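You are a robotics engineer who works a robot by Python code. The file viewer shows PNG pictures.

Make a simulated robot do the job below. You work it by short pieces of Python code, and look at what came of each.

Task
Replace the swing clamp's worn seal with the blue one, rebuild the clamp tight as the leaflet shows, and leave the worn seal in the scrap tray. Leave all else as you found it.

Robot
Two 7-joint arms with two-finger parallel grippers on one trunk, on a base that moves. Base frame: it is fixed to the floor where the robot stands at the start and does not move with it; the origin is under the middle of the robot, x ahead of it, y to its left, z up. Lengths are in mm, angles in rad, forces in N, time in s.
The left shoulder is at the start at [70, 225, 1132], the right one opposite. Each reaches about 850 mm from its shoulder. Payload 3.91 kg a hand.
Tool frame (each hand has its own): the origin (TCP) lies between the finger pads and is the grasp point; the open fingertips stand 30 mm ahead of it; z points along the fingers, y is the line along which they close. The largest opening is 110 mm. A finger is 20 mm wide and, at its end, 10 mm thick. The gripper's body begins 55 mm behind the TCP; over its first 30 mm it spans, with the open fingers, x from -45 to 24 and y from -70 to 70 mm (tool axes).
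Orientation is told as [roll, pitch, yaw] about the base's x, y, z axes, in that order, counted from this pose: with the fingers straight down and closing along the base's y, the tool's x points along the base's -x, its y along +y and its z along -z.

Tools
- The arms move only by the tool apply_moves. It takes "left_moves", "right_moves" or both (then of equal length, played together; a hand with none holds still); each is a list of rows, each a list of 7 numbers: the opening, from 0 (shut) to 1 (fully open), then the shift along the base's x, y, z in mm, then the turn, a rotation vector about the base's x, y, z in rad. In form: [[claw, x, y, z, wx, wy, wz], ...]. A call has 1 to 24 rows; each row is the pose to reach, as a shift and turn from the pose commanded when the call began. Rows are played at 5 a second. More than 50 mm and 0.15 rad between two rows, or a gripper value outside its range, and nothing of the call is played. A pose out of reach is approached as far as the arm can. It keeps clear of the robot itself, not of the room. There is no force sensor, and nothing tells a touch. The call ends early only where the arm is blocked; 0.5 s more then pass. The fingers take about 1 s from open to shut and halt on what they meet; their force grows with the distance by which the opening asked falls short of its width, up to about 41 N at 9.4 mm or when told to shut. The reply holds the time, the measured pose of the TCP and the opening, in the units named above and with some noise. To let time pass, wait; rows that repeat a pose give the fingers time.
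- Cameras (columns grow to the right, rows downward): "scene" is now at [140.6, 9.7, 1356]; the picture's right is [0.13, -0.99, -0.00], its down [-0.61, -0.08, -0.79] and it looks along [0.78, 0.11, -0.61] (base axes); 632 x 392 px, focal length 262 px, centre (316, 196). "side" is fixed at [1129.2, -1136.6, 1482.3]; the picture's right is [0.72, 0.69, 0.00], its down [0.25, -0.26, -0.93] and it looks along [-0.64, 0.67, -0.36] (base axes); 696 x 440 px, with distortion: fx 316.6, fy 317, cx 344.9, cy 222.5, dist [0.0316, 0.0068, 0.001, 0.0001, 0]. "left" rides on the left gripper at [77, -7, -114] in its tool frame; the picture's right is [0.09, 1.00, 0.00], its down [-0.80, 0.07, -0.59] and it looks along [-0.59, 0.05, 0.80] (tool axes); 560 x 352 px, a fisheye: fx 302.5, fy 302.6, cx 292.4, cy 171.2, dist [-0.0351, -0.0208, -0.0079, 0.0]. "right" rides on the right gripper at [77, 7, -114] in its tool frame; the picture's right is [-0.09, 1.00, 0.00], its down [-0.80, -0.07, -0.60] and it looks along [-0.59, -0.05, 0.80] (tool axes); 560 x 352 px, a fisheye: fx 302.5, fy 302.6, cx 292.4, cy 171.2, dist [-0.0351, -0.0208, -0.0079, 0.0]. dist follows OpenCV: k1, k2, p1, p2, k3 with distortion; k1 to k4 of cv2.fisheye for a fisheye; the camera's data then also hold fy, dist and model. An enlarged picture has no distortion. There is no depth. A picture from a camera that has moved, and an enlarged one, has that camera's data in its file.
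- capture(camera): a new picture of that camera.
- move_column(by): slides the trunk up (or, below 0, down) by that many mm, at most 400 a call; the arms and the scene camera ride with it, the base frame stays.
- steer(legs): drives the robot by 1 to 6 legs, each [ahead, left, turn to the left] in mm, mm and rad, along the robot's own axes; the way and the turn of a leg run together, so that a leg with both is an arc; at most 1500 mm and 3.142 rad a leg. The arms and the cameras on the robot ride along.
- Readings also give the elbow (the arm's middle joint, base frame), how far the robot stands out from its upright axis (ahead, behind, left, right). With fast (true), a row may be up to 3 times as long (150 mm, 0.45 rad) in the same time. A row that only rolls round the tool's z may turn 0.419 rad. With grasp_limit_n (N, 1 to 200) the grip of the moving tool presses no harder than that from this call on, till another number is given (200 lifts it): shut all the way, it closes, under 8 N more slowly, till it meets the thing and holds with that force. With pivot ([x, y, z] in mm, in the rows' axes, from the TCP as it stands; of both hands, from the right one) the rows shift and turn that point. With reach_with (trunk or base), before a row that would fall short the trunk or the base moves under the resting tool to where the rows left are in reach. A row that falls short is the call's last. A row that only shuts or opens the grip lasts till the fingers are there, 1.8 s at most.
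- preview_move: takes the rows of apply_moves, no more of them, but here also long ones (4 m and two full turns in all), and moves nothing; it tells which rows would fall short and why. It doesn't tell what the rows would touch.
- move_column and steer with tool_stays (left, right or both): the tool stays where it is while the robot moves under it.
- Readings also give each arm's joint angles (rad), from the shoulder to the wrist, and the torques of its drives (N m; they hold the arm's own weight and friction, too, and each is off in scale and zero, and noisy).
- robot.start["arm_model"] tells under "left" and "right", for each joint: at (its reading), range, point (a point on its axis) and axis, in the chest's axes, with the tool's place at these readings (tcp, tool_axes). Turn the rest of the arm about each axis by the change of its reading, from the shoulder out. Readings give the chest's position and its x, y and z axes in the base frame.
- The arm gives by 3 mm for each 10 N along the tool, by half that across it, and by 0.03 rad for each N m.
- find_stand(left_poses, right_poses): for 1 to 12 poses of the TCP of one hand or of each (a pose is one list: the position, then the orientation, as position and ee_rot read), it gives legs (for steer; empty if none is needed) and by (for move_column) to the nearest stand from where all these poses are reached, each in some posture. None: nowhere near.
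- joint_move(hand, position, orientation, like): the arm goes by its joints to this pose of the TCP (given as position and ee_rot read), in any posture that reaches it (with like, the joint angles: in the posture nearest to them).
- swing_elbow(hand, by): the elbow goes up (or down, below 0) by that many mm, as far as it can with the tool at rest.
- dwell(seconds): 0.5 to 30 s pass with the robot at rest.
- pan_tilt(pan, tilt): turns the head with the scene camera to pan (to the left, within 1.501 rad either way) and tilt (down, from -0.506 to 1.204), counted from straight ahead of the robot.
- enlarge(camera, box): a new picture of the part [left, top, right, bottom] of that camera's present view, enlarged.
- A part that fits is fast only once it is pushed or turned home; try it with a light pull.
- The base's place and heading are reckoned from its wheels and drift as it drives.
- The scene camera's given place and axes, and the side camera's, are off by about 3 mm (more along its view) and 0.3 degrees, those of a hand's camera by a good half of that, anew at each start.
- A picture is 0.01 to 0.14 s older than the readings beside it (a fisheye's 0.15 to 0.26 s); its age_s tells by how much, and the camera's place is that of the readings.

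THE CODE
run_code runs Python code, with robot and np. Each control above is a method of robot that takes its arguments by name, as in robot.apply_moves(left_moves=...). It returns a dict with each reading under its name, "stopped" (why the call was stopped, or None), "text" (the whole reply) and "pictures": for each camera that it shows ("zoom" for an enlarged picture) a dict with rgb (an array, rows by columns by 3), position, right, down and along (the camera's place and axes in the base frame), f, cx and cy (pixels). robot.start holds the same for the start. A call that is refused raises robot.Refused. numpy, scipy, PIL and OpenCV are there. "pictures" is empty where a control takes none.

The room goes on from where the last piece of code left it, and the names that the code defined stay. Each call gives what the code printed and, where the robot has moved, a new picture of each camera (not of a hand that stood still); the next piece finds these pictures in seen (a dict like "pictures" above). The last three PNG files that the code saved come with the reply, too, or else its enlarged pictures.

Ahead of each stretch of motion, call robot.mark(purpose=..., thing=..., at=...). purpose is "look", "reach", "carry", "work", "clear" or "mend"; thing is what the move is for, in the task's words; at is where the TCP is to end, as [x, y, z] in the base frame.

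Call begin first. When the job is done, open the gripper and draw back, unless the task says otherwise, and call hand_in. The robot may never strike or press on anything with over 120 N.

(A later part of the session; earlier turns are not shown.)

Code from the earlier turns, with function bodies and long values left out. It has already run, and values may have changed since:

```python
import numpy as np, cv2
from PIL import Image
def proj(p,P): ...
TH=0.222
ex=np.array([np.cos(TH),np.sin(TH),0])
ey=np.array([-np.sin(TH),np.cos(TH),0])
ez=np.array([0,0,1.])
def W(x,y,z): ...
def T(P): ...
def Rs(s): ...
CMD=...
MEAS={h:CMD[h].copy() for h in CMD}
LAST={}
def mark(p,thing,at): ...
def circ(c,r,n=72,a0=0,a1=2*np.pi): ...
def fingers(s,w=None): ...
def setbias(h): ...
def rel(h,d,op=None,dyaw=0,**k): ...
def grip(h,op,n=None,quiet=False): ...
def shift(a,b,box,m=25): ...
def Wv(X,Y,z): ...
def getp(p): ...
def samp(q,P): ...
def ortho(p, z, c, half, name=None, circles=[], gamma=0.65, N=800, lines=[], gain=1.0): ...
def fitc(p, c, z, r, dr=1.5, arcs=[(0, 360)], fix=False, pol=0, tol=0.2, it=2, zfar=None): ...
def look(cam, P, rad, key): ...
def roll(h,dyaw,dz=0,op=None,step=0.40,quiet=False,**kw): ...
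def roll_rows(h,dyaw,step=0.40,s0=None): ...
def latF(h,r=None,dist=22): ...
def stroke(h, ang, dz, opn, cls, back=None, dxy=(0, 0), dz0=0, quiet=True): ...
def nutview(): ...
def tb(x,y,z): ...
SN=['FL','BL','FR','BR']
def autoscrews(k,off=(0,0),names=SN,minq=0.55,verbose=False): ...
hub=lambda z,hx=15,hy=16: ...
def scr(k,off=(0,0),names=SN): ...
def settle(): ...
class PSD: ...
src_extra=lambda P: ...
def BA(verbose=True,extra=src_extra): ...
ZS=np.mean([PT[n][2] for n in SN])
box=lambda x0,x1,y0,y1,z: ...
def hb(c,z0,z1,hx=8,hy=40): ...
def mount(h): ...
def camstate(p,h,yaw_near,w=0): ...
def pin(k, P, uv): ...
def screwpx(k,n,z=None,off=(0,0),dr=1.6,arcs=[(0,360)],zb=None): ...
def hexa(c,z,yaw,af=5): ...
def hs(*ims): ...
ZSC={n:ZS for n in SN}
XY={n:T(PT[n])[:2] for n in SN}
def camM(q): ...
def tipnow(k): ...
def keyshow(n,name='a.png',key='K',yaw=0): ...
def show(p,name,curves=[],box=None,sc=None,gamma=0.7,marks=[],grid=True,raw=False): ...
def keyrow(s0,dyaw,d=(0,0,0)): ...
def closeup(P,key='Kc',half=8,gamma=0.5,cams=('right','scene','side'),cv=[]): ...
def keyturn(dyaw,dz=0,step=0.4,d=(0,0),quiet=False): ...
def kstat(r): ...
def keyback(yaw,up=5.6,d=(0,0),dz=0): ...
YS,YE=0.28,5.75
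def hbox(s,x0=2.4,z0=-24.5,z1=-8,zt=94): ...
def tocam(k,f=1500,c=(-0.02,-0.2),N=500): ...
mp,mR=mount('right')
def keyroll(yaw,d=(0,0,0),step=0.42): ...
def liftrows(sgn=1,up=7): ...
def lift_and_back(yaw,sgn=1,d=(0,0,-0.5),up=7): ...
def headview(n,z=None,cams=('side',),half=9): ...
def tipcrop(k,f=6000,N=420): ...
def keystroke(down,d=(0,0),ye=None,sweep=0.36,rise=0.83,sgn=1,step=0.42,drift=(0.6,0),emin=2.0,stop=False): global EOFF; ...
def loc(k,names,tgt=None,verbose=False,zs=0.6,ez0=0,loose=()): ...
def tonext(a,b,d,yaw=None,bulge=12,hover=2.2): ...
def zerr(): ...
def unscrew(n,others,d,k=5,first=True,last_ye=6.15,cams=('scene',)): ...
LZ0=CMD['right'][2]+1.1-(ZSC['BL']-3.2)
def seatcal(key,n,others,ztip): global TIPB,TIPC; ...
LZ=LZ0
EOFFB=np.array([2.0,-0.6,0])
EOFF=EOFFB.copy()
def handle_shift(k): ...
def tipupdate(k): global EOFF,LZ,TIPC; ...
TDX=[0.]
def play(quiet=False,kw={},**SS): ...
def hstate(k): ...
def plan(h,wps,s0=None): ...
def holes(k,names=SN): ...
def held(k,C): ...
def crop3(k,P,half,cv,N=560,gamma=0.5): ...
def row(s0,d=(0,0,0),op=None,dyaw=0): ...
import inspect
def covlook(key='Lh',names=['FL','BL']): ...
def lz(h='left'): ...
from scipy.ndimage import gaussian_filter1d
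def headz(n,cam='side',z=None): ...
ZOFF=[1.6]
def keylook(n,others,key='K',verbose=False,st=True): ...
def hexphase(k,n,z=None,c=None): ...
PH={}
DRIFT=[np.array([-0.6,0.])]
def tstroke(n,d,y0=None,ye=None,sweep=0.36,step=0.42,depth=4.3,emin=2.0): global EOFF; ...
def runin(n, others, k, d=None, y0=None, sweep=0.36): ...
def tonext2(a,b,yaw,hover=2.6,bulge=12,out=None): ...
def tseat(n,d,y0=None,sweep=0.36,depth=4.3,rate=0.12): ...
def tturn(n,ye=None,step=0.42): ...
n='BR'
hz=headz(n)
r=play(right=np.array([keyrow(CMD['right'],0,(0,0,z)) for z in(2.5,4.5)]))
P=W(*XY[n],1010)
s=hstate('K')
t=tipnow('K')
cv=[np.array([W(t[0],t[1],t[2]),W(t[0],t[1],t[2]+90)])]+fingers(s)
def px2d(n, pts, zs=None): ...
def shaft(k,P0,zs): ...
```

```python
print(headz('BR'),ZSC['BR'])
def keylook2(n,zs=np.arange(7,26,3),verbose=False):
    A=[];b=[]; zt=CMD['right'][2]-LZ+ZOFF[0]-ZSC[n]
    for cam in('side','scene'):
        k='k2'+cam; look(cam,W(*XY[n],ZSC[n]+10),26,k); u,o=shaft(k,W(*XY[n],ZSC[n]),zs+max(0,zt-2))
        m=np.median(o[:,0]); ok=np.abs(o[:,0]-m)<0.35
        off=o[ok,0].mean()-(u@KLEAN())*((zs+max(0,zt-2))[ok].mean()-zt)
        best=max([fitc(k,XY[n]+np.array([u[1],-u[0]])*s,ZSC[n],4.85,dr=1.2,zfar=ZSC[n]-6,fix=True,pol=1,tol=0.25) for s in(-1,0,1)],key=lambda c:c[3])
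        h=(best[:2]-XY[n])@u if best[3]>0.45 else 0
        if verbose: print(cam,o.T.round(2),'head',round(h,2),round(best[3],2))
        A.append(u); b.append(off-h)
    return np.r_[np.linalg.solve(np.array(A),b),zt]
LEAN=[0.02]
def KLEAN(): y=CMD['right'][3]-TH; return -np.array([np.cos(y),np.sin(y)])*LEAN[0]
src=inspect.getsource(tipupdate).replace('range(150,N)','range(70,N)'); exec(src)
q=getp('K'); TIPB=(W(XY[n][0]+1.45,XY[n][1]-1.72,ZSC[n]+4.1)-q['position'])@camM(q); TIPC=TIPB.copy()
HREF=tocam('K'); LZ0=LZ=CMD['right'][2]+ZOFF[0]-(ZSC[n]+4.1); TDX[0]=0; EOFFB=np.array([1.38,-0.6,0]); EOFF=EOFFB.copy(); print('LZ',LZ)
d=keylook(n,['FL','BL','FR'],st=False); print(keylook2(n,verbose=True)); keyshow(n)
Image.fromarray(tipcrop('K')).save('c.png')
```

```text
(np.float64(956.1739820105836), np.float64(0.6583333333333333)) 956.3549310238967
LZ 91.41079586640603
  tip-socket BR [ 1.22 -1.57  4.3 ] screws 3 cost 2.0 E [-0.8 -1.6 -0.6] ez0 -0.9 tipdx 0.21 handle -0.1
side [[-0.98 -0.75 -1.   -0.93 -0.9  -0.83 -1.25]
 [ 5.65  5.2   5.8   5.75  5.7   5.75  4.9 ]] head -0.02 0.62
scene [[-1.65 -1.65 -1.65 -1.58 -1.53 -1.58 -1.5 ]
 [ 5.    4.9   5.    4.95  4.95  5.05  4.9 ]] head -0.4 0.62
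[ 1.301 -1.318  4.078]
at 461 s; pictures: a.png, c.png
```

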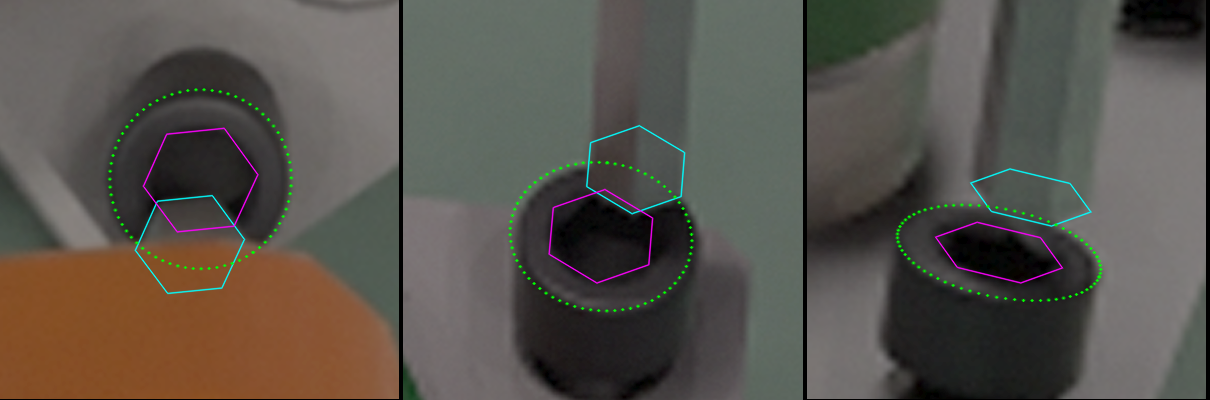

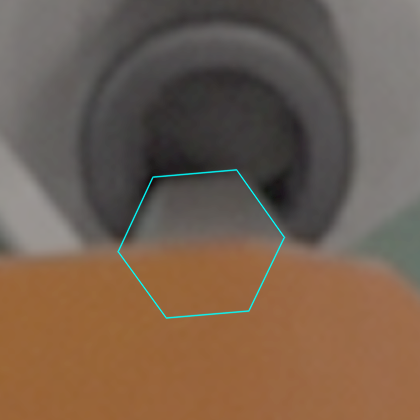

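```python
def seat_checked(n,d,y0=None,sweep=0.36):
    r=tseat(n,d,y0=y0,sweep=sweep); ze=zerr()-ZOFF[0]; k=0
    while ze>2.6 and k<3:
        ze2=zerr()-ZOFF[0]
        if (ze+ze2)/2<2.6: break
        print('  not in yet %.1f %.1f'%(ze,ze2)); s0=CMD['right'].copy()
        play(quiet=True,right=np.array([keyrow(s0,-0.3*f) for f in(.33,.67,1)])); ze=zerr()-ZOFF[0]; k+=1
    print('  seated zerr %.1f F'%ze,latF('right',dist=94)); return k<3 or ze<=2.6
def liftout():
    play(quiet=True,right=liftrows(-1)); ze=zerr()-ZOFF[0]; F=latF('right',dist=94)
    if ze<-1.8: ze=(ze+zerr()-ZOFF[0])/2
    print('  lifted zerr %.1f'%ze,F,LAST['r']['right_joint torques']); return ze>-1.8
def both(n):
    d1=keylook(n,[k for k in SN if k!=n]); d2=keylook2(n); print('  fixed cams',d2.round(2))
    return (np.r_[(d1[:2]+d2[:2])/2,(d1[2]+d2[2])/2] if np.hypot(*(d1-d2)[:2])<0.7 else d1), np.hypot(*(d1-d2)[:2])
def runin(n,k,d=None,y0=None,sweep=0.36):
    for i in range(k):
        if d is None:
            if not liftout(): print('STUCK?'); return False
            play(quiet=True,kw=dict(fast=True),right=keyroll(YE,(-DRIFT[0][0],-DRIFT[0][1],-1.0))); d,dis=both(n)
            if abs(handle_shift('K'))>9 or np.hypot(*d[:2])>3.0 or dis>1.2: print('CHECK'); return False
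        if not seat_checked(n,d,y0,sweep): return False
        z0=ZSC[n]; ZSC[n]-=0.02; r=tturn(n); kstat(r); hz,qq=headz(n); y0=None; d=None; sweep=0.36
        print('  %s head %.2f (fit %.2f) expected %.2f'%(n,hz-ZS,qq,ZSC[n]-ZS))
        if qq>0.5 and hz-ZSC[n]>0.55: print('  NOT ENGAGED?'); return False
    return True
mark('work','cover screw (back right)',CMD['right'][:3]-[0,0,9])
ok=runin('BR',3,d=np.array([1.25,-1.45,4.1])); print(ok,ZSC[n]-ZS)
Image.fromarray(closeup(W(*XY[n],ZSC[n]-2),cv=[circ(W(*XY[n],ZSC[n]),4.9)],half=10)).save('a.png')
```

```text
seated zerr 1.3 F [1.2 0.2]
t 466.1 yaw 0.277/0.280 dz 1.9 w 17.0 [15.02, 2.85, 4.72, -3.87, 0.28, 0.07, -0.04] F [0.1 0.9] q7 2.531 e [-0.003 -0.001]
  BR head 2.21 (fit 0.57) expected 2.36
  lifted zerr 0.3 [-0.1 -0.1] [16.25, 3.05, 4.47, -4.37, -0.03, 0.02, -0.03]
  tip-socket BR [0.83 0.56 1.74] screws 3 cost 5.0 E [-0.3 -1.7 -1.6] ez0 -1.2 tipdx 0.34 handle -0.7
  fixed cams [0.28 0.57 2.08]
  seated zerr 1.8 F [-0.5 -0. ]
t 475.6 yaw 0.269/0.280 dz 2.2 w 17.0 [14.01, 2.24, 4.34, -2.63, -0.25, 0.42, 0.02] F [-1.6 -0.3] q7 2.56 e [ 0.005 -0.012]
  BR head 1.16 (fit 0.76) expected 1.52
  lifted zerr -0.5 [0.1 0. ] [16.48, 3.46, 4.75, -4.1, 0.02, -0.01, 0.0]
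  tip-socket BR [ 0.34 -0.93  2.16] screws 3 cost 4.6 E [-0.7 -1.9 -1.1] ez0 -0.9 tipdx 0.64 handle -0.5
  fixed cams [ 0.13 -0.82  2.44]
  seated zerr 0.9 F [-0.5  0.8]
t 484.9 yaw 0.276/0.280 dz 1.9 w 17.0 [13.95, 2.17, 4.6, -2.6, -0.37, 0.65, 0.02] F [-2.5 -0.4] q7 2.557 e [-0.    -0.012]
  BR head 0.57 (fit 0.86) expected 0.69
True 0.6895771836884705
at 485 s; pictures: scene, right, side, a.png
```

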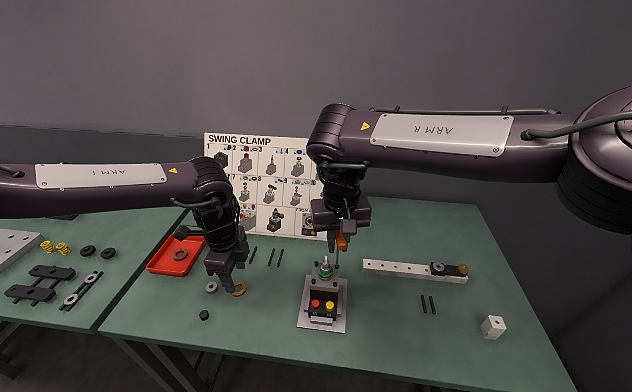

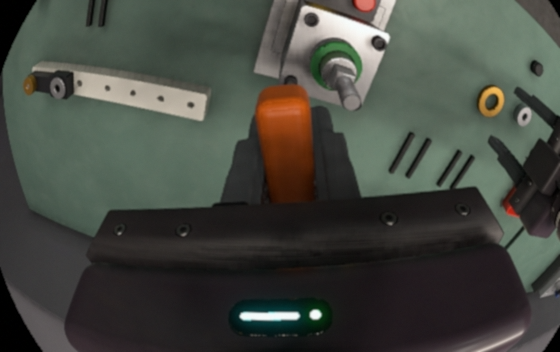

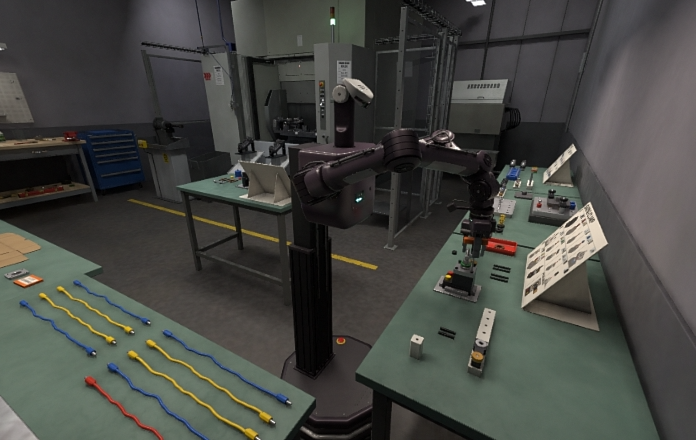

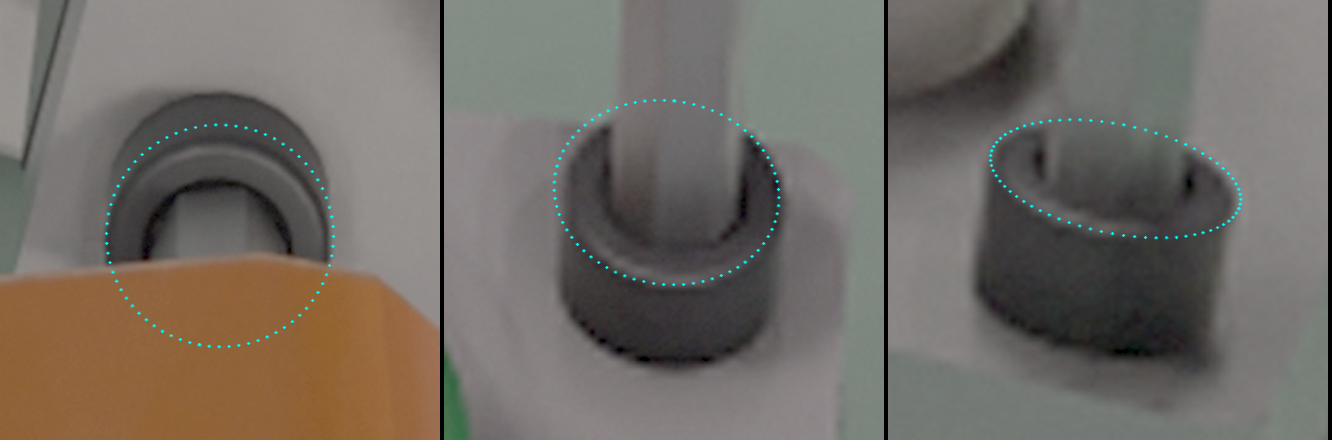

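```python
def hop(a,b,yaw,hover=2.6,bulge=12,out=None):
    s0=CMD['right'].copy(); v=XY[b]-XY[a]-DRIFT[0]; mid=(XY[a]+XY[b])/2
    out=mid/max(np.linalg.norm(mid),1e-6) if out is None else np.array(out,float); dz=ZSC[b]+hover-(s0[2]-LZ+ZOFF[0])
    dy=TH+yaw-s0[3]; n=max(7,int(np.ceil(abs(dy)/0.42))); S=[]
    for f in np.arange(1,n+1)/n:
        g=0.5-0.5*np.cos(np.pi*min(1,f*1.1)); xy=v*g+out*bulge*np.sin(np.pi*g)
        S.append(keyrow(s0,dy*f,(xy[0],xy[1],dz*f+5*np.sin(np.pi*f))))
    return np.array(S)
mark('reach','cover screw (back left) with the hex key',W(*XY['BL'],ZSC['BL']+2.6+LZ))
if liftout():
    r=play(kw=dict(fast=True),right=hop('BR','BL',5.6)); DRIFT[0]=np.array([-0.15,0.])
    n='BL'; d,dis=both(n); print(d,dis); keyshow(n,yaw=PH[n])
```

```text
lifted zerr -1.0 [0.1 0.1] [16.66, 3.49, 4.7, -3.88, 0.05, -0.01, 0.0]
right t 489.3 T [  23.4    24.18 1050.9 ] yawT 5.596 tilt [-0.002 -0.002] w 17.0 | err [-3.27  1.58  0.14] [-0.004 -0.003 -0.001] q [ 2.18 -0.22 -2.29  1.22 -0.92  0.84 -2.53]
  tip-socket BL [-0.38  0.86  2.5 ] screws 4 cost 7.8 E [-0.1 -2.2 -1.6] ez0 -1.4 tipdx 1.34 handle 0.5
  fixed cams [-0.74  0.52  2.78]
[-0.558  0.69   2.643] 0.4914181291780291
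at 490 s; pictures: scene, right, side, a.png
```

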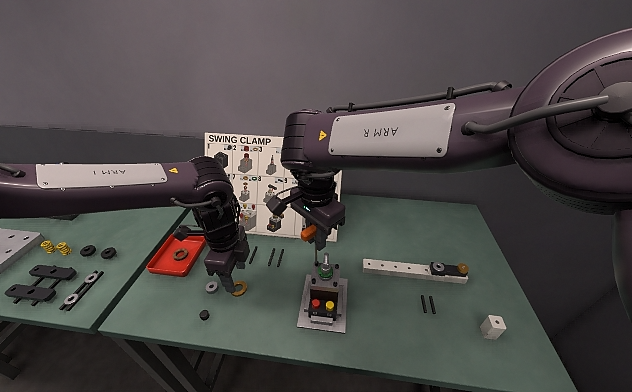

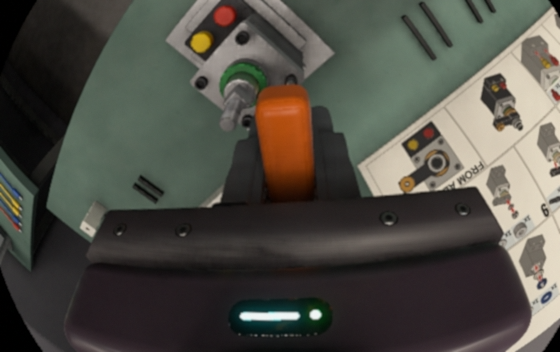

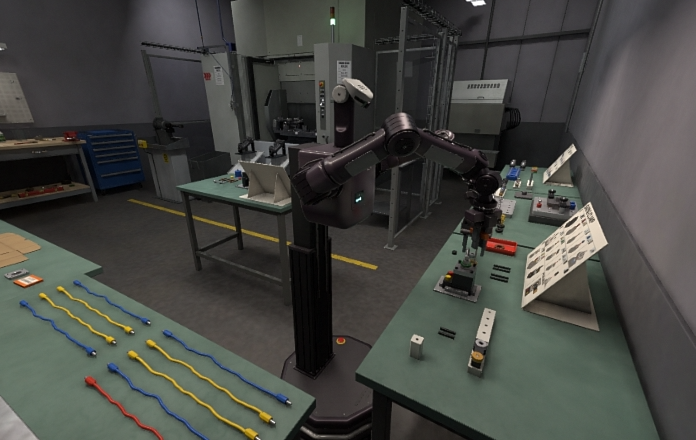

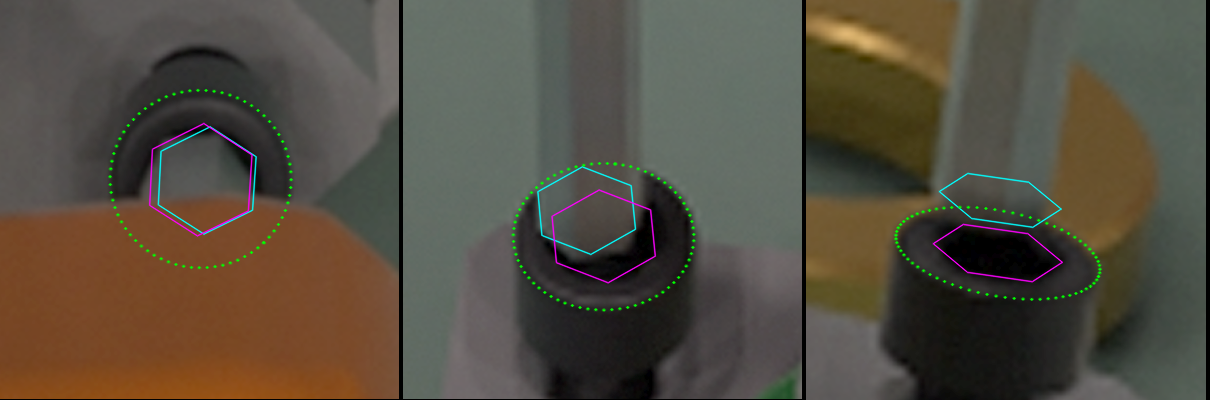

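```python
def KLEAN(): y=CMD['right'][3]-TH; return -np.array([np.cos(y),np.sin(y)])*(0.02-TDX[0]/92)
TIPB=TIPB+(mR.T@np.array([0,-0.25,0]))
mark('work','cover screw (back left)',CMD['right'][:3]-[0,0,9])
ok=runin('BL',4,d=np.array([-0.75,0.65,2.6])); print(ok,ZSC[n]-ZS)
Image.fromarray(closeup(W(*XY[n],ZSC[n]-2),cv=[circ(W(*XY[n],ZSC[n]),4.9)],half=10)).save('a.png')
```

```text
seated zerr 1.8 F [-0.4 -0.2]
t 494.4 yaw 0.267/0.280 dz 2.6 w 17.0 [14.06, 2.21, 3.74, -2.94, 0.15, 0.4, -0.01] F [-1.2  0.9] q7 2.519 e [-0.006 -0.002]
  BL head 3.28 (fit 0.65) expected 3.29
  lifted zerr -0.1 [ 0.  -0.2] [16.59, 3.16, 4.21, -3.91, -0.05, -0.02, 0.02]
  tip-socket BL [-0.17  0.09  1.33] screws 4 cost 8.8 E [-1.  -2.  -0.2] ez0 0.7 tipdx 1.51 handle -0.3
  fixed cams [-0.42  0.26  2.25]
  seated zerr 0.8 F [ 0.2 -0.1]
t 503.7 yaw 0.270/0.280 dz 0.9 w 17.0 [13.63, 1.63, 3.81, -2.52, 0.22, 0.48, -0.03] F [-1.3  1.3] q7 2.517 e [-0.005 -0.002]
  BL head 2.48 (fit 0.72) expected 2.46
  lifted zerr 0.2 [-0.1 -0.2] [16.26, 3.93, 4.0, -4.6, -0.06, 0.0, 0.02]
  tip-socket BL [-1.12  0.    1.85] screws 4 cost 8.3 E [-0.4 -1.2 -1.3] ez0 -0.5 tipdx 1.49 handle -0.7
  fixed cams [-1.38  0.28  2.61]
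  seated zerr 0.1 F [-0.2 -0.1]
t 513.1 yaw 0.273/0.280 dz 2.7 w 17.0 [14.68, 3.32, 4.22, -3.57, 0.31, 0.14, 0.03] F [-0.1  1.1] q7 2.524 e [-0.001 -0.006]
  BL head 1.68 (fit 0.77) expected 1.62
  lifted zerr 0.6 [-0.  -0.2] [16.21, 4.01, 3.92, -4.35, -0.07, -0.01, 0.01]
  tip-socket BL [ 0.39 -0.24  1.88] screws 4 cost 8.7 E [-1.4 -1.2 -1.2] ez0 -0.4 tipdx 1.62 handle -0.3
  fixed cams [0.1  0.25 2.67]
  seated zerr 0.0 F [0.7 0.1]
t 522.3 yaw 0.272/0.280 dz 1.9 w 17.0 [14.65, 2.81, 4.7, -3.68, 0.6, 0.21, 0.03] F [-0.   2.1] q7 2.51 e [-0.014 -0.007]
  BL head 0.74 (fit 0.84) expected 0.79
True 0.7907462046654246
at 522 s; pictures: scene, right, side, a.png
```

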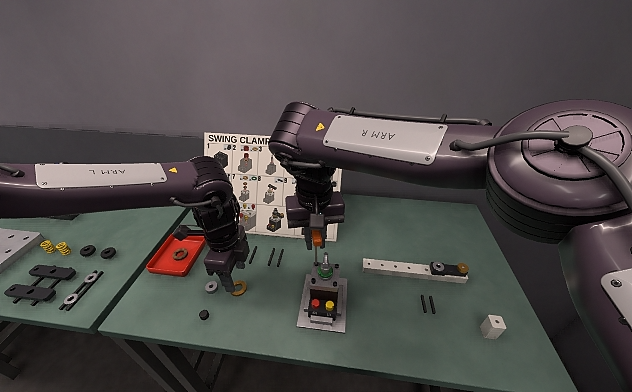

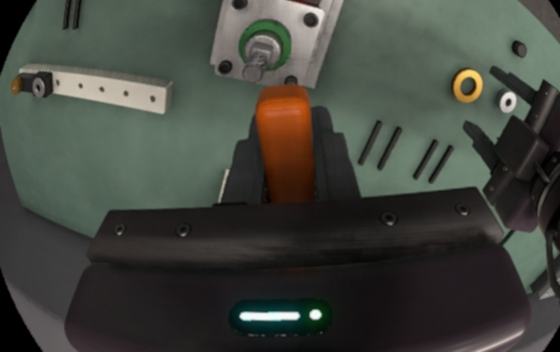

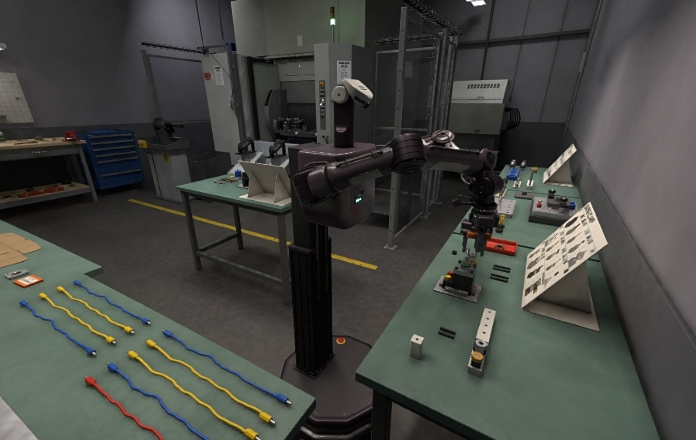

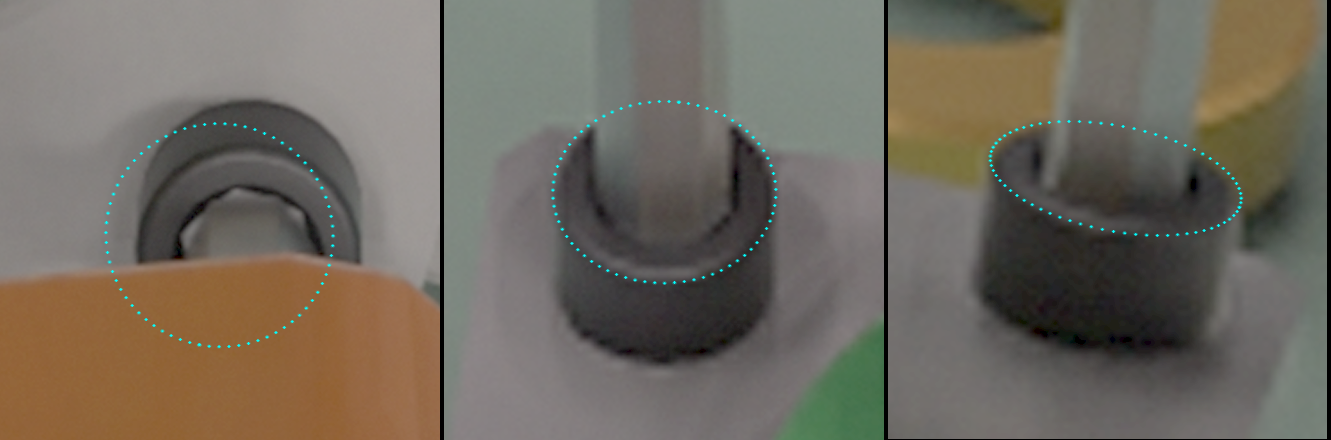

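```python
mark('reach','cover screw (front left) with the hex key',W(*XY['FL'],ZSC['FL']+2.6+LZ))
if liftout():
    r=play(kw=dict(fast=True),right=hop('BL','FL',6.29)); DRIFT[0]=np.array([-0.15,-0.2])
    n='FL'; d,dis=both(n); print(d,dis); keyshow(n,yaw=PH[n])
```

```text
lifted zerr 0.5 [0.3 0.2] [15.5, 4.29, 3.93, -4.35, 0.09, -0.07, 0.03]
right t 527.1 T [ -22.09   25.81 1049.9 ] yawT 6.286 tilt [ 0.001 -0.003] w 17.0 | err [-3.06  2.21 -0.84] [-0.004 -0.    -0.002] q [ 2.38 -0.23 -2.4   1.49 -0.56  0.84 -2.88]
  tip-socket FL [0.62 0.04 1.5 ] screws 3 cost 18.7 E [ 0.1 -1.5 -1. ] ez0 -0.1 tipdx 1.74 handle -1.6
  fixed cams [-0.54  2.09  2.34]
[0.62  0.04  1.504] 2.3519795312090714
at 528 s; pictures: scene, right, side, a.png
```

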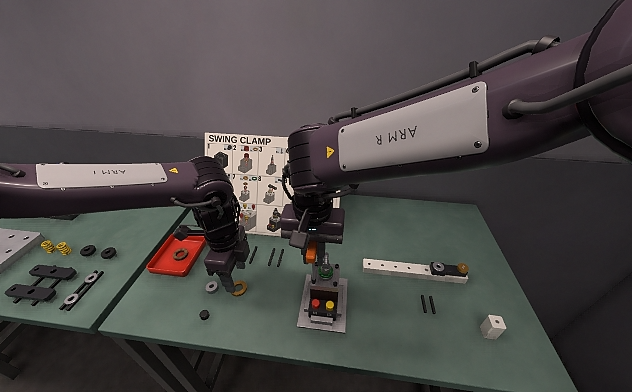

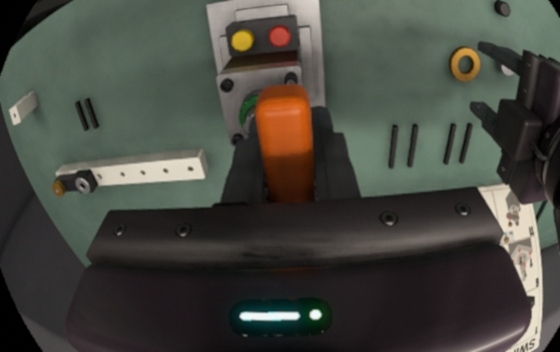

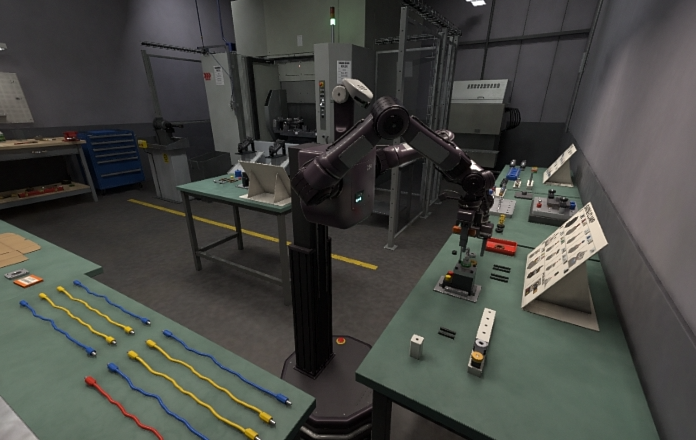

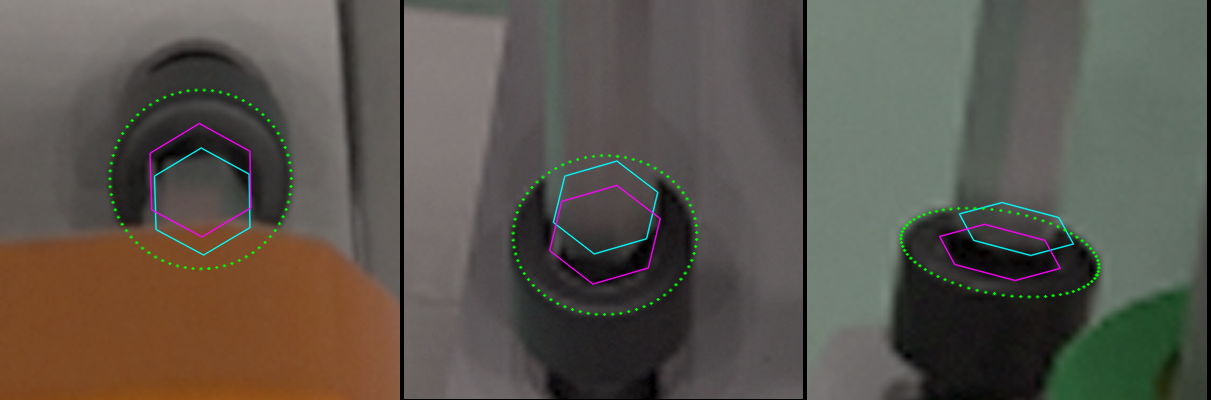

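```python
def both(n):
    d1=keylook(n,[k for k in SN if k!=n]); d2=keylook2(n); z=(d1[2]+d2[2])/2
    q=getp('K'); v=T(q['position'])-tipnow('K'); d1=d1+v/v[2]*(z-d1[2])*0.7
    d=np.array([(d1[i]+d2[i])/2 if abs(d1[i]-d2[i])<0.6 else d1[i] for i in(0,1)]+[z]); print('  fixed cams',d2.round(2),'use',d.round(2))
    return d,min(abs(d1[0]-d2[0]),abs(d1[1]-d2[1]))
mark('work','cover screw (front left)',CMD['right'][:3]-[0,0,9])
ok=runin('FL',4,d=np.array([0.2,0.1,2.2])); print(ok,ZSC[n]-ZS)
Image.fromarray(closeup(W(*XY[n],ZSC[n]-2),cv=[circ(W(*XY[n],ZSC[n]),4.9)],half=10)).save('a.png')
```

```text
seated zerr 1.4 F [1.1 0.7]
t 532.4 yaw 0.276/0.280 dz 1.9 w 17.0 [14.01, 3.69, 4.79, -3.5, 0.19, -0.12, 0.01] F [0.5 0.5] q7 2.684 e [-0.01   0.001]
  FL head 2.93 (fit 0.62) expected 3.18
  lifted zerr -1.4 [ 0.2 -0.2] [15.43, 4.29, 5.03, -3.85, -0.04, -0.06, 0.02]
  tip-socket FL [ 0.57 -0.75  2.36] screws 2 cost 10.6 E [ 0.7 -2.7 -1.6] ez0 -1.6 tipdx 1.95 handle -1.6
  fixed cams [-0.67  2.59  2.37] use [ 0.57 -0.75  2.37]
CHECK
False 3.180774571530833
at 537 s; pictures: scene, right, side, a.png
```

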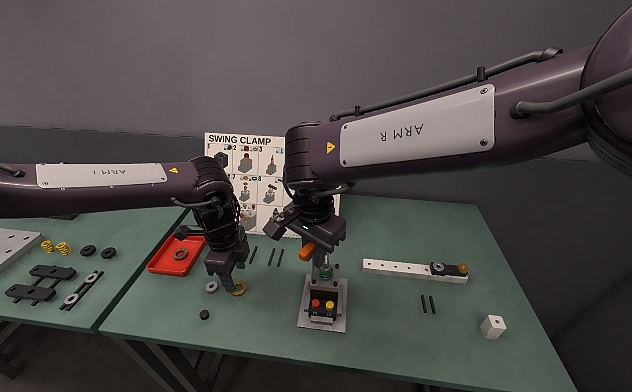

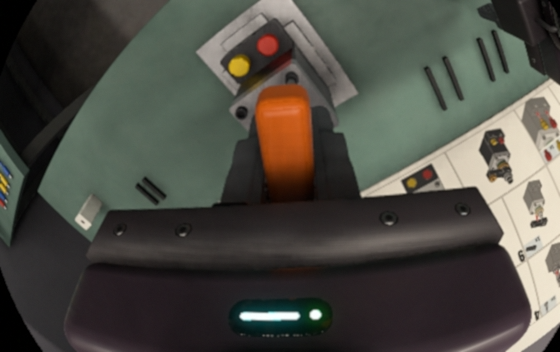

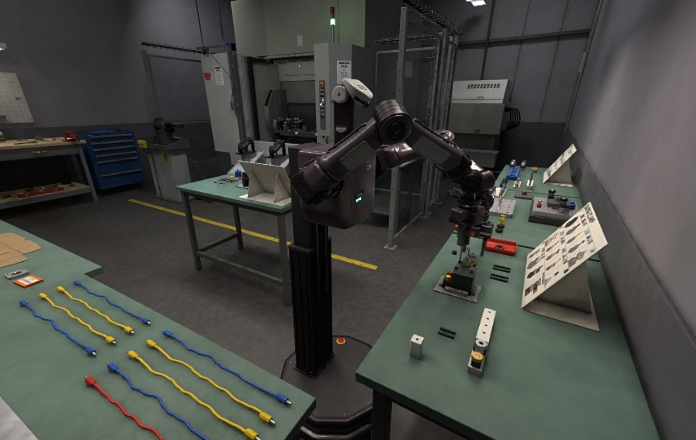

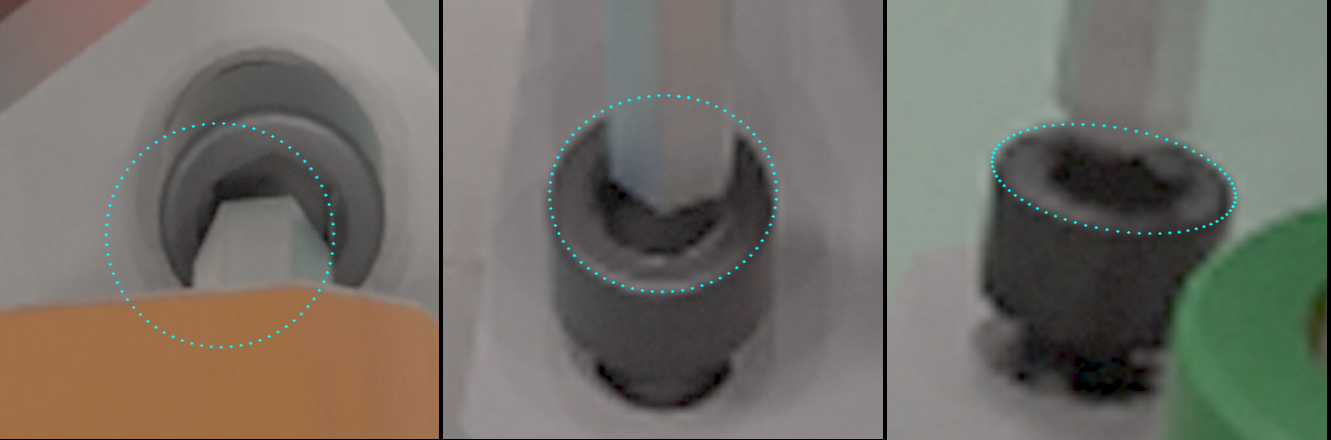

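```python
def shaft(k,P0,zs,exp=None,win=1.3):
    q=getp(k); v=T(P0)[:2]-T(q['position'])[:2]; v/=np.linalg.norm(v); u=np.array([-v[1],v[0]]); c=T(P0); out=[]
    t=np.arange(-7,7,0.05); e=None if exp is None else exp@u
    I_,J_=np.meshgrid(np.arange(len(t)),np.arange(len(t)),indexing='ij'); M=(J_-I_>=98)&(J_-I_<120)
    if e is not None: M&=np.abs((t[I_]+t[J_])/2-e)<win
    for z in zs:
        I=np.stack([np.sqrt(samp(q,Wv((c[0]+u[0]*t)[None],(c[1]+u[1]*t)[None],c[2]+z+dz))[0]+2) for dz in(-.5,0,.5)]).mean(0)
        g=np.linalg.norm(gaussian_filter1d(I,4,axis=0,order=1),axis=1); G=np.where(M,np.sqrt(g[I_]*g[J_]),0); i,j=np.unravel_index(G.argmax(),G.shape)
        out.append(((t[i]+t[j])/2,t[j]-t[i],G[i,j]))
    return u,np.array(out)
def keylook2(n,exp=None,verbose=False):
    A=[];b=[]; zt=CMD['right'][2]-LZ+ZOFF[0]-ZSC[n]; zs=zt+np.array([0.3,0.8,1.5,3,5,8,11,14,17])
    for cam in('side','scene'):
        k='k2'+cam; look(cam,W(*XY[n],ZSC[n]+10),26,k); u,o=shaft(k,W(*XY[n],ZSC[n]),zs,exp)
        v=o[:,0]-(u@KLEAN())*(zs-zt); w=o[:,2]**2; m=v[np.argmax([(w*(np.abs(v-x)<0.2)).sum() for x in v])]; ok=np.abs(v-m)<0.25; off=(v*w)[ok].sum()/w[ok].sum()
        best=max([fitc(k,XY[n]+np.array([u[1],-u[0]])*s,ZSC[n],4.85,dr=1.2,zfar=ZSC[n]-6,fix=True,pol=1,tol=0.25) for s in(-1,0,1)],key=lambda c:c[3])
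        h=(best[:2]-XY[n])@u if best[3]>0.45 else 0
        if verbose: print(cam,o.T.round(2),'head',round(h,2),round(best[3],2))
        A.append(u); b.append(off-h)
    return np.r_[np.linalg.solve(np.array(A),b),zt]
def both(n,st=True,verbose=False):
    d1=keylook(n,[k for k in SN if k!=n],st=st); d2=keylook2(n,d1[:2],verbose); z=(d1[2]+d2[2])/2
    q=getp('K'); v=T(q['position'])-tipnow('K'); d1=d1+v/v[2]*(z-d1[2])*0.7
    d=np.array([(d1[i]+d2[i])/2 if abs(d1[i]-d2[i])<0.8 else d1[i] for i in(0,1)]+[z]); print('  fixed cams',d2.round(2),'use',d.round(2))
    return d,min(abs(d1[0]-d2[0]),abs(d1[1]-d2[1]))
d,dis=both('FL',st=False,verbose=True); keyshow('FL')
```

```text
tip-socket FL [ 0.56 -0.74  2.36] screws 2 cost 10.2 E [ 0.6 -2.7 -1.6] ez0 -1.6 tipdx 1.95 handle -1.6
side [[-0.18 -0.15 -0.03 -0.    0.02  0.05 -0.   -0.    0.05]
 [ 5.05  5.3   5.55  5.5   5.55  5.6   5.6   5.5   5.4 ]
 [ 0.2   0.16  0.16  0.16  0.16  0.19  0.21  0.21  0.2 ]] head -0.22 0.64
scene [[-0.48 -0.48 -0.43 -0.53 -0.18 -0.43 -0.55 -0.53 -0.5 ]
 [ 5.25  5.25  5.35  5.35  5.05  5.55  5.3   5.25  5.4 ]
 [ 0.47  0.43  0.32  0.07  0.05  0.06  0.08  0.08  0.09]] head 0.05 0.66
  fixed cams [-0.13 -0.54  2.36] use [ 0.22 -0.64  2.36]
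at 537 s; pictures: a.png
```

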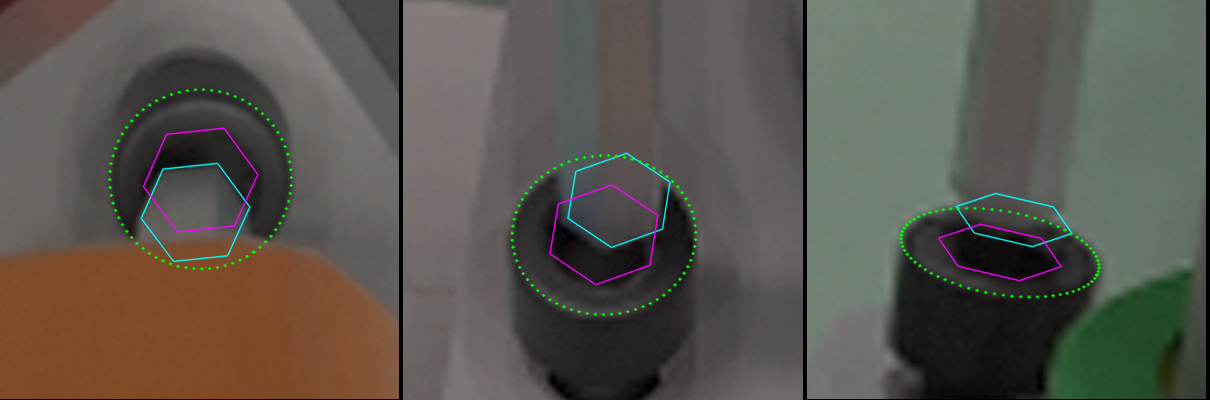

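```python
LZ0-=0.8; LZ-=0.8; TIPB=TIPB*(1-0.9/206); EOFFB=EOFFB+[0.1,0,0]
ZSC['FL']=ZS+3.1
ok=runin('FL',3,d=np.array([0.05,-0.52,3.3])); print(ok,ZSC[n]-ZS)
Image.fromarray(closeup(W(*XY[n],ZSC[n]-2),cv=[circ(W(*XY[n],ZSC[n]),4.9)],half=10)).save('a.png')
```

```text
seated zerr 1.9 F [-0.  0.]
t 541.8 yaw 0.278/0.280 dz 1.9 w 17.0 [14.44, 3.3, 4.4, -3.87, 0.24, -0.14, -0.04] F [0.6 0.7] q7 2.698 e [-0.005 -0.002]
  FL head 2.11 (fit 0.63) expected 2.27
  lifted zerr -1.1 [-0.1 -0.2] [14.7, 3.43, 4.65, -4.35, -0.05, 0.01, 0.02]
  tip-socket FL [-0.11  0.33  2.01] screws 3 cost 8.6 E [-0.9 -3.1 -1. ] ez0 -0.8 tipdx 1.89 handle -1.6
  fixed cams [-0.27  0.39  2.16] use [-0.2   0.37  2.09]
  seated zerr 2.1 F [0.3 0.1]
t 551.1 yaw 0.269/0.280 dz 1.8 w 17.0 [12.95, 2.92, 4.14, -2.92, 0.3, -0.2, 0.01] F [0.9 0.8] q7 2.683 e [0.002 0.005]
  FL head 1.60 (fit 0.64) expected 1.43
  lifted zerr -1.4 [-0.1 -0.1] [14.9, 3.8, 4.5, -4.09, -0.05, 0.02, -0.01]
  tip-socket FL [0.22 0.22 1.75] screws 3 cost 5.1 E [-0.6 -0.4 -0.7] ez0 -0.2 tipdx 1.92 handle -1.7
  fixed cams [0.27 0.32 2.29] use [0.22 0.29 2.02]
  seated zerr 2.0 F [0.5 0.9]
t 560.5 yaw 0.272/0.280 dz 2.9 w 17.0 [13.22, 2.82, 4.82, -2.72, 0.18, 0.29, 0.02] F [-0.9  0.7] q7 2.7 e [ 0.002 -0.005]
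  FL head 0.55 (fit 0.80) expected 0.60
True 0.6001547224011574
at 560 s; pictures: scene, right, side, a.png
```

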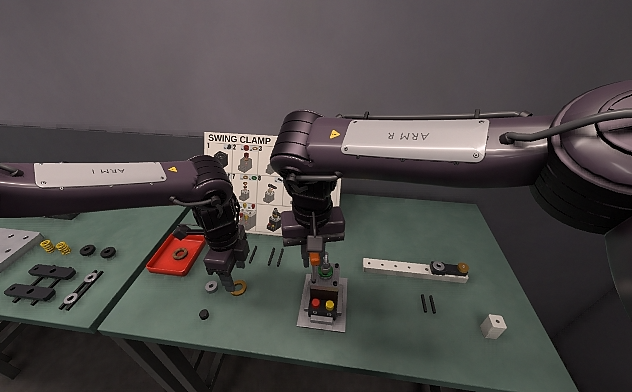

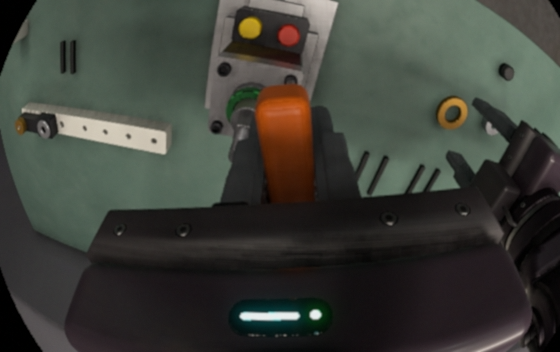

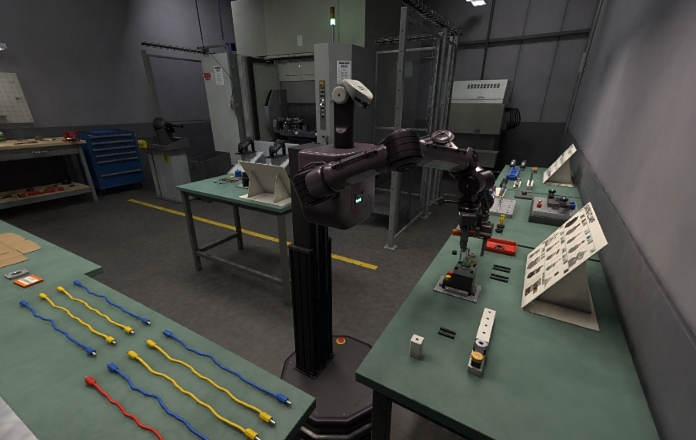

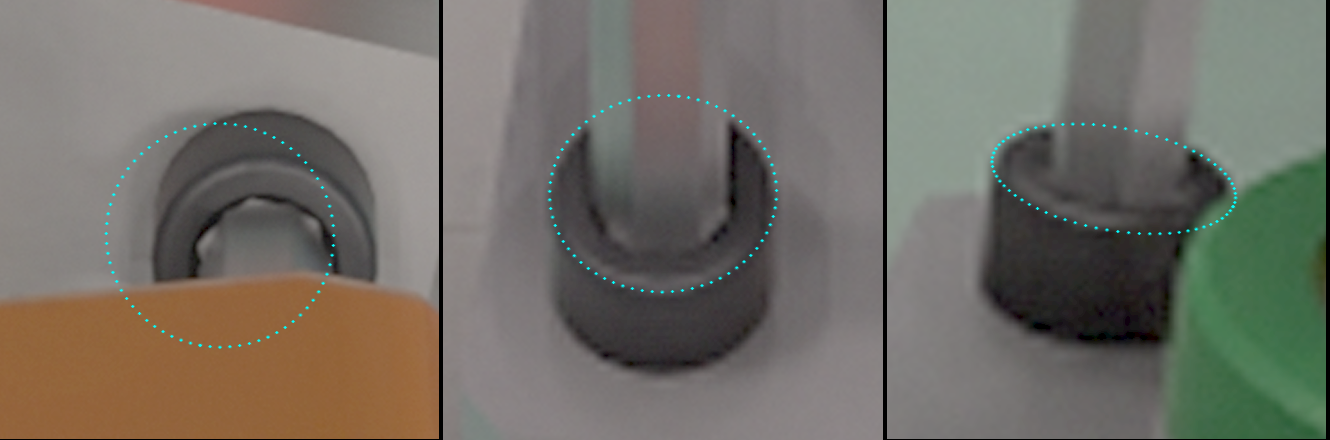

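```python
def tight(n,ynear,step=0.12,ymin=0.05,thr=0.3):
    r=tturn(n,ye=ynear); log=[]
    while True:
        tq=r['right_joint torques'][6]; w=MEAS['right'][6]; y=CMD['right'][3]-TH
        log.append((round(y,2),tq,w,round(MEAS['right'][3]-CMD['right'][3],3)))
        if abs(tq)>thr or w>17.6 or y-step<ymin: break
        s=keyrow(CMD['right'],-step,(0,0,-step/6.283)); ZSC[n]=max(ZS,ZSC[n]-step/6.283); r=play(quiet=True,right=s[None])
    print(log); return abs(tq)>thr or w>17.6
if liftout():
    play(quiet=True,kw=dict(fast=True),right=keyroll(YE,(-DRIFT[0][0],-DRIFT[0][1],-1.0))); d,dis=both(n)
    if dis<1.2 and np.hypot(*d[:2])<3 and seat_checked(n,d):
        print(tight(n,2.75)); kstat(LAST['r']); print(headz(n)[0]-ZS,ZSC[n]-ZS)
Image.fromarray(closeup(W(*XY[n],ZSC[n]-2),cv=[circ(W(*XY[n],ZS),4.9)],half=10)).save('a.png')
```

```text
lifted zerr 0.0 [-0.2 -0.2] [15.3, 3.21, 4.53, -4.1, -0.06, 0.04, -0.03]
  tip edge weak 0.046694354447322
  tip-socket FL [ 0.06 -0.99  2.07] screws 3 cost 3.9 E [-2.1 -0.8  0. ] ez0 0.4 tipdx 1.92 handle -2.3
  fixed cams [-0.1  -1.09  2.38] use [-0.04 -1.03  2.23]
  seated zerr 2.3 F [-0.2  1.3]
[(np.float64(2.75), 0.04, np.float64(17.0), np.float64(-0.009)), (np.float64(2.63), 0.03, np.float64(17.0), np.float64(-0.009)), (np.float64(2.51), 0.03, np.float64(17.0), np.float64(-0.009)), (np.float64(2.39), 0.04, np.float64(17.0), np.float64(-0.004)), (np.float64(2.27), 0.05, np.float64(17.0), np.float64(-0.006)), (np.float64(2.15), 0.07, np.float64(17.0), np.float64(-0.01)), (np.float64(2.03), 0.03, np.float64(17.0), np.float64(-0.014)), (np.float64(1.91), 0.0, np.float64(17.0), np.float64(-0.008)), (np.float64(1.79), 0.0, np.float64(17.0), np.float64(-0.005)), (np.float64(1.67), 0.06, np.float64(17.0), np.float64(-0.006)), (np.float64(1.55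), 0.09, np.float64(17.0), np.float64(-0.006)), (np.float64(1.43), 0.09, np.float64(17.0), np.float64(-0.005)), (np.float64(1.31), 0.14, np.float64(17.0), np.float64(-0.004)), (np.float64(1.19), 0.16, np.float64(17.0), np.float64(-0.002)), (np.float64(1.07), 0.13, np.float64(17.0), np.float64(-0.003)), (np.float64(0.95), 0.2, np.float64(17.0), np.float64(0.006)), (np.float64(0.83), 0.23, np.float64(17.0), np.float64(0.005)), (np.float64(0.71), 0.22, np.float64(17.0), np.float64(0.009)), (np.float64(0.59), 0.21, np.float64(17.0), np.float64(0.001)), (np.float64(0.47), 0.25, np.float64(17.0), np.float64(-0.001)), (np.float64(0.35), 0.31, np.float64(17.0), np.float64(0.004))]
True
t 581.2 yaw 0.354/0.350 dz 1.1 w 17.0 [12.21, 2.41, 4.5, -2.35, 0.09, 0.3, 0.31] F [-1.   0.4] q7 2.63 e [-0.    -0.009]
0.138183209992917 0.0
at 581 s; pictures: scene, right, side, a.png
```

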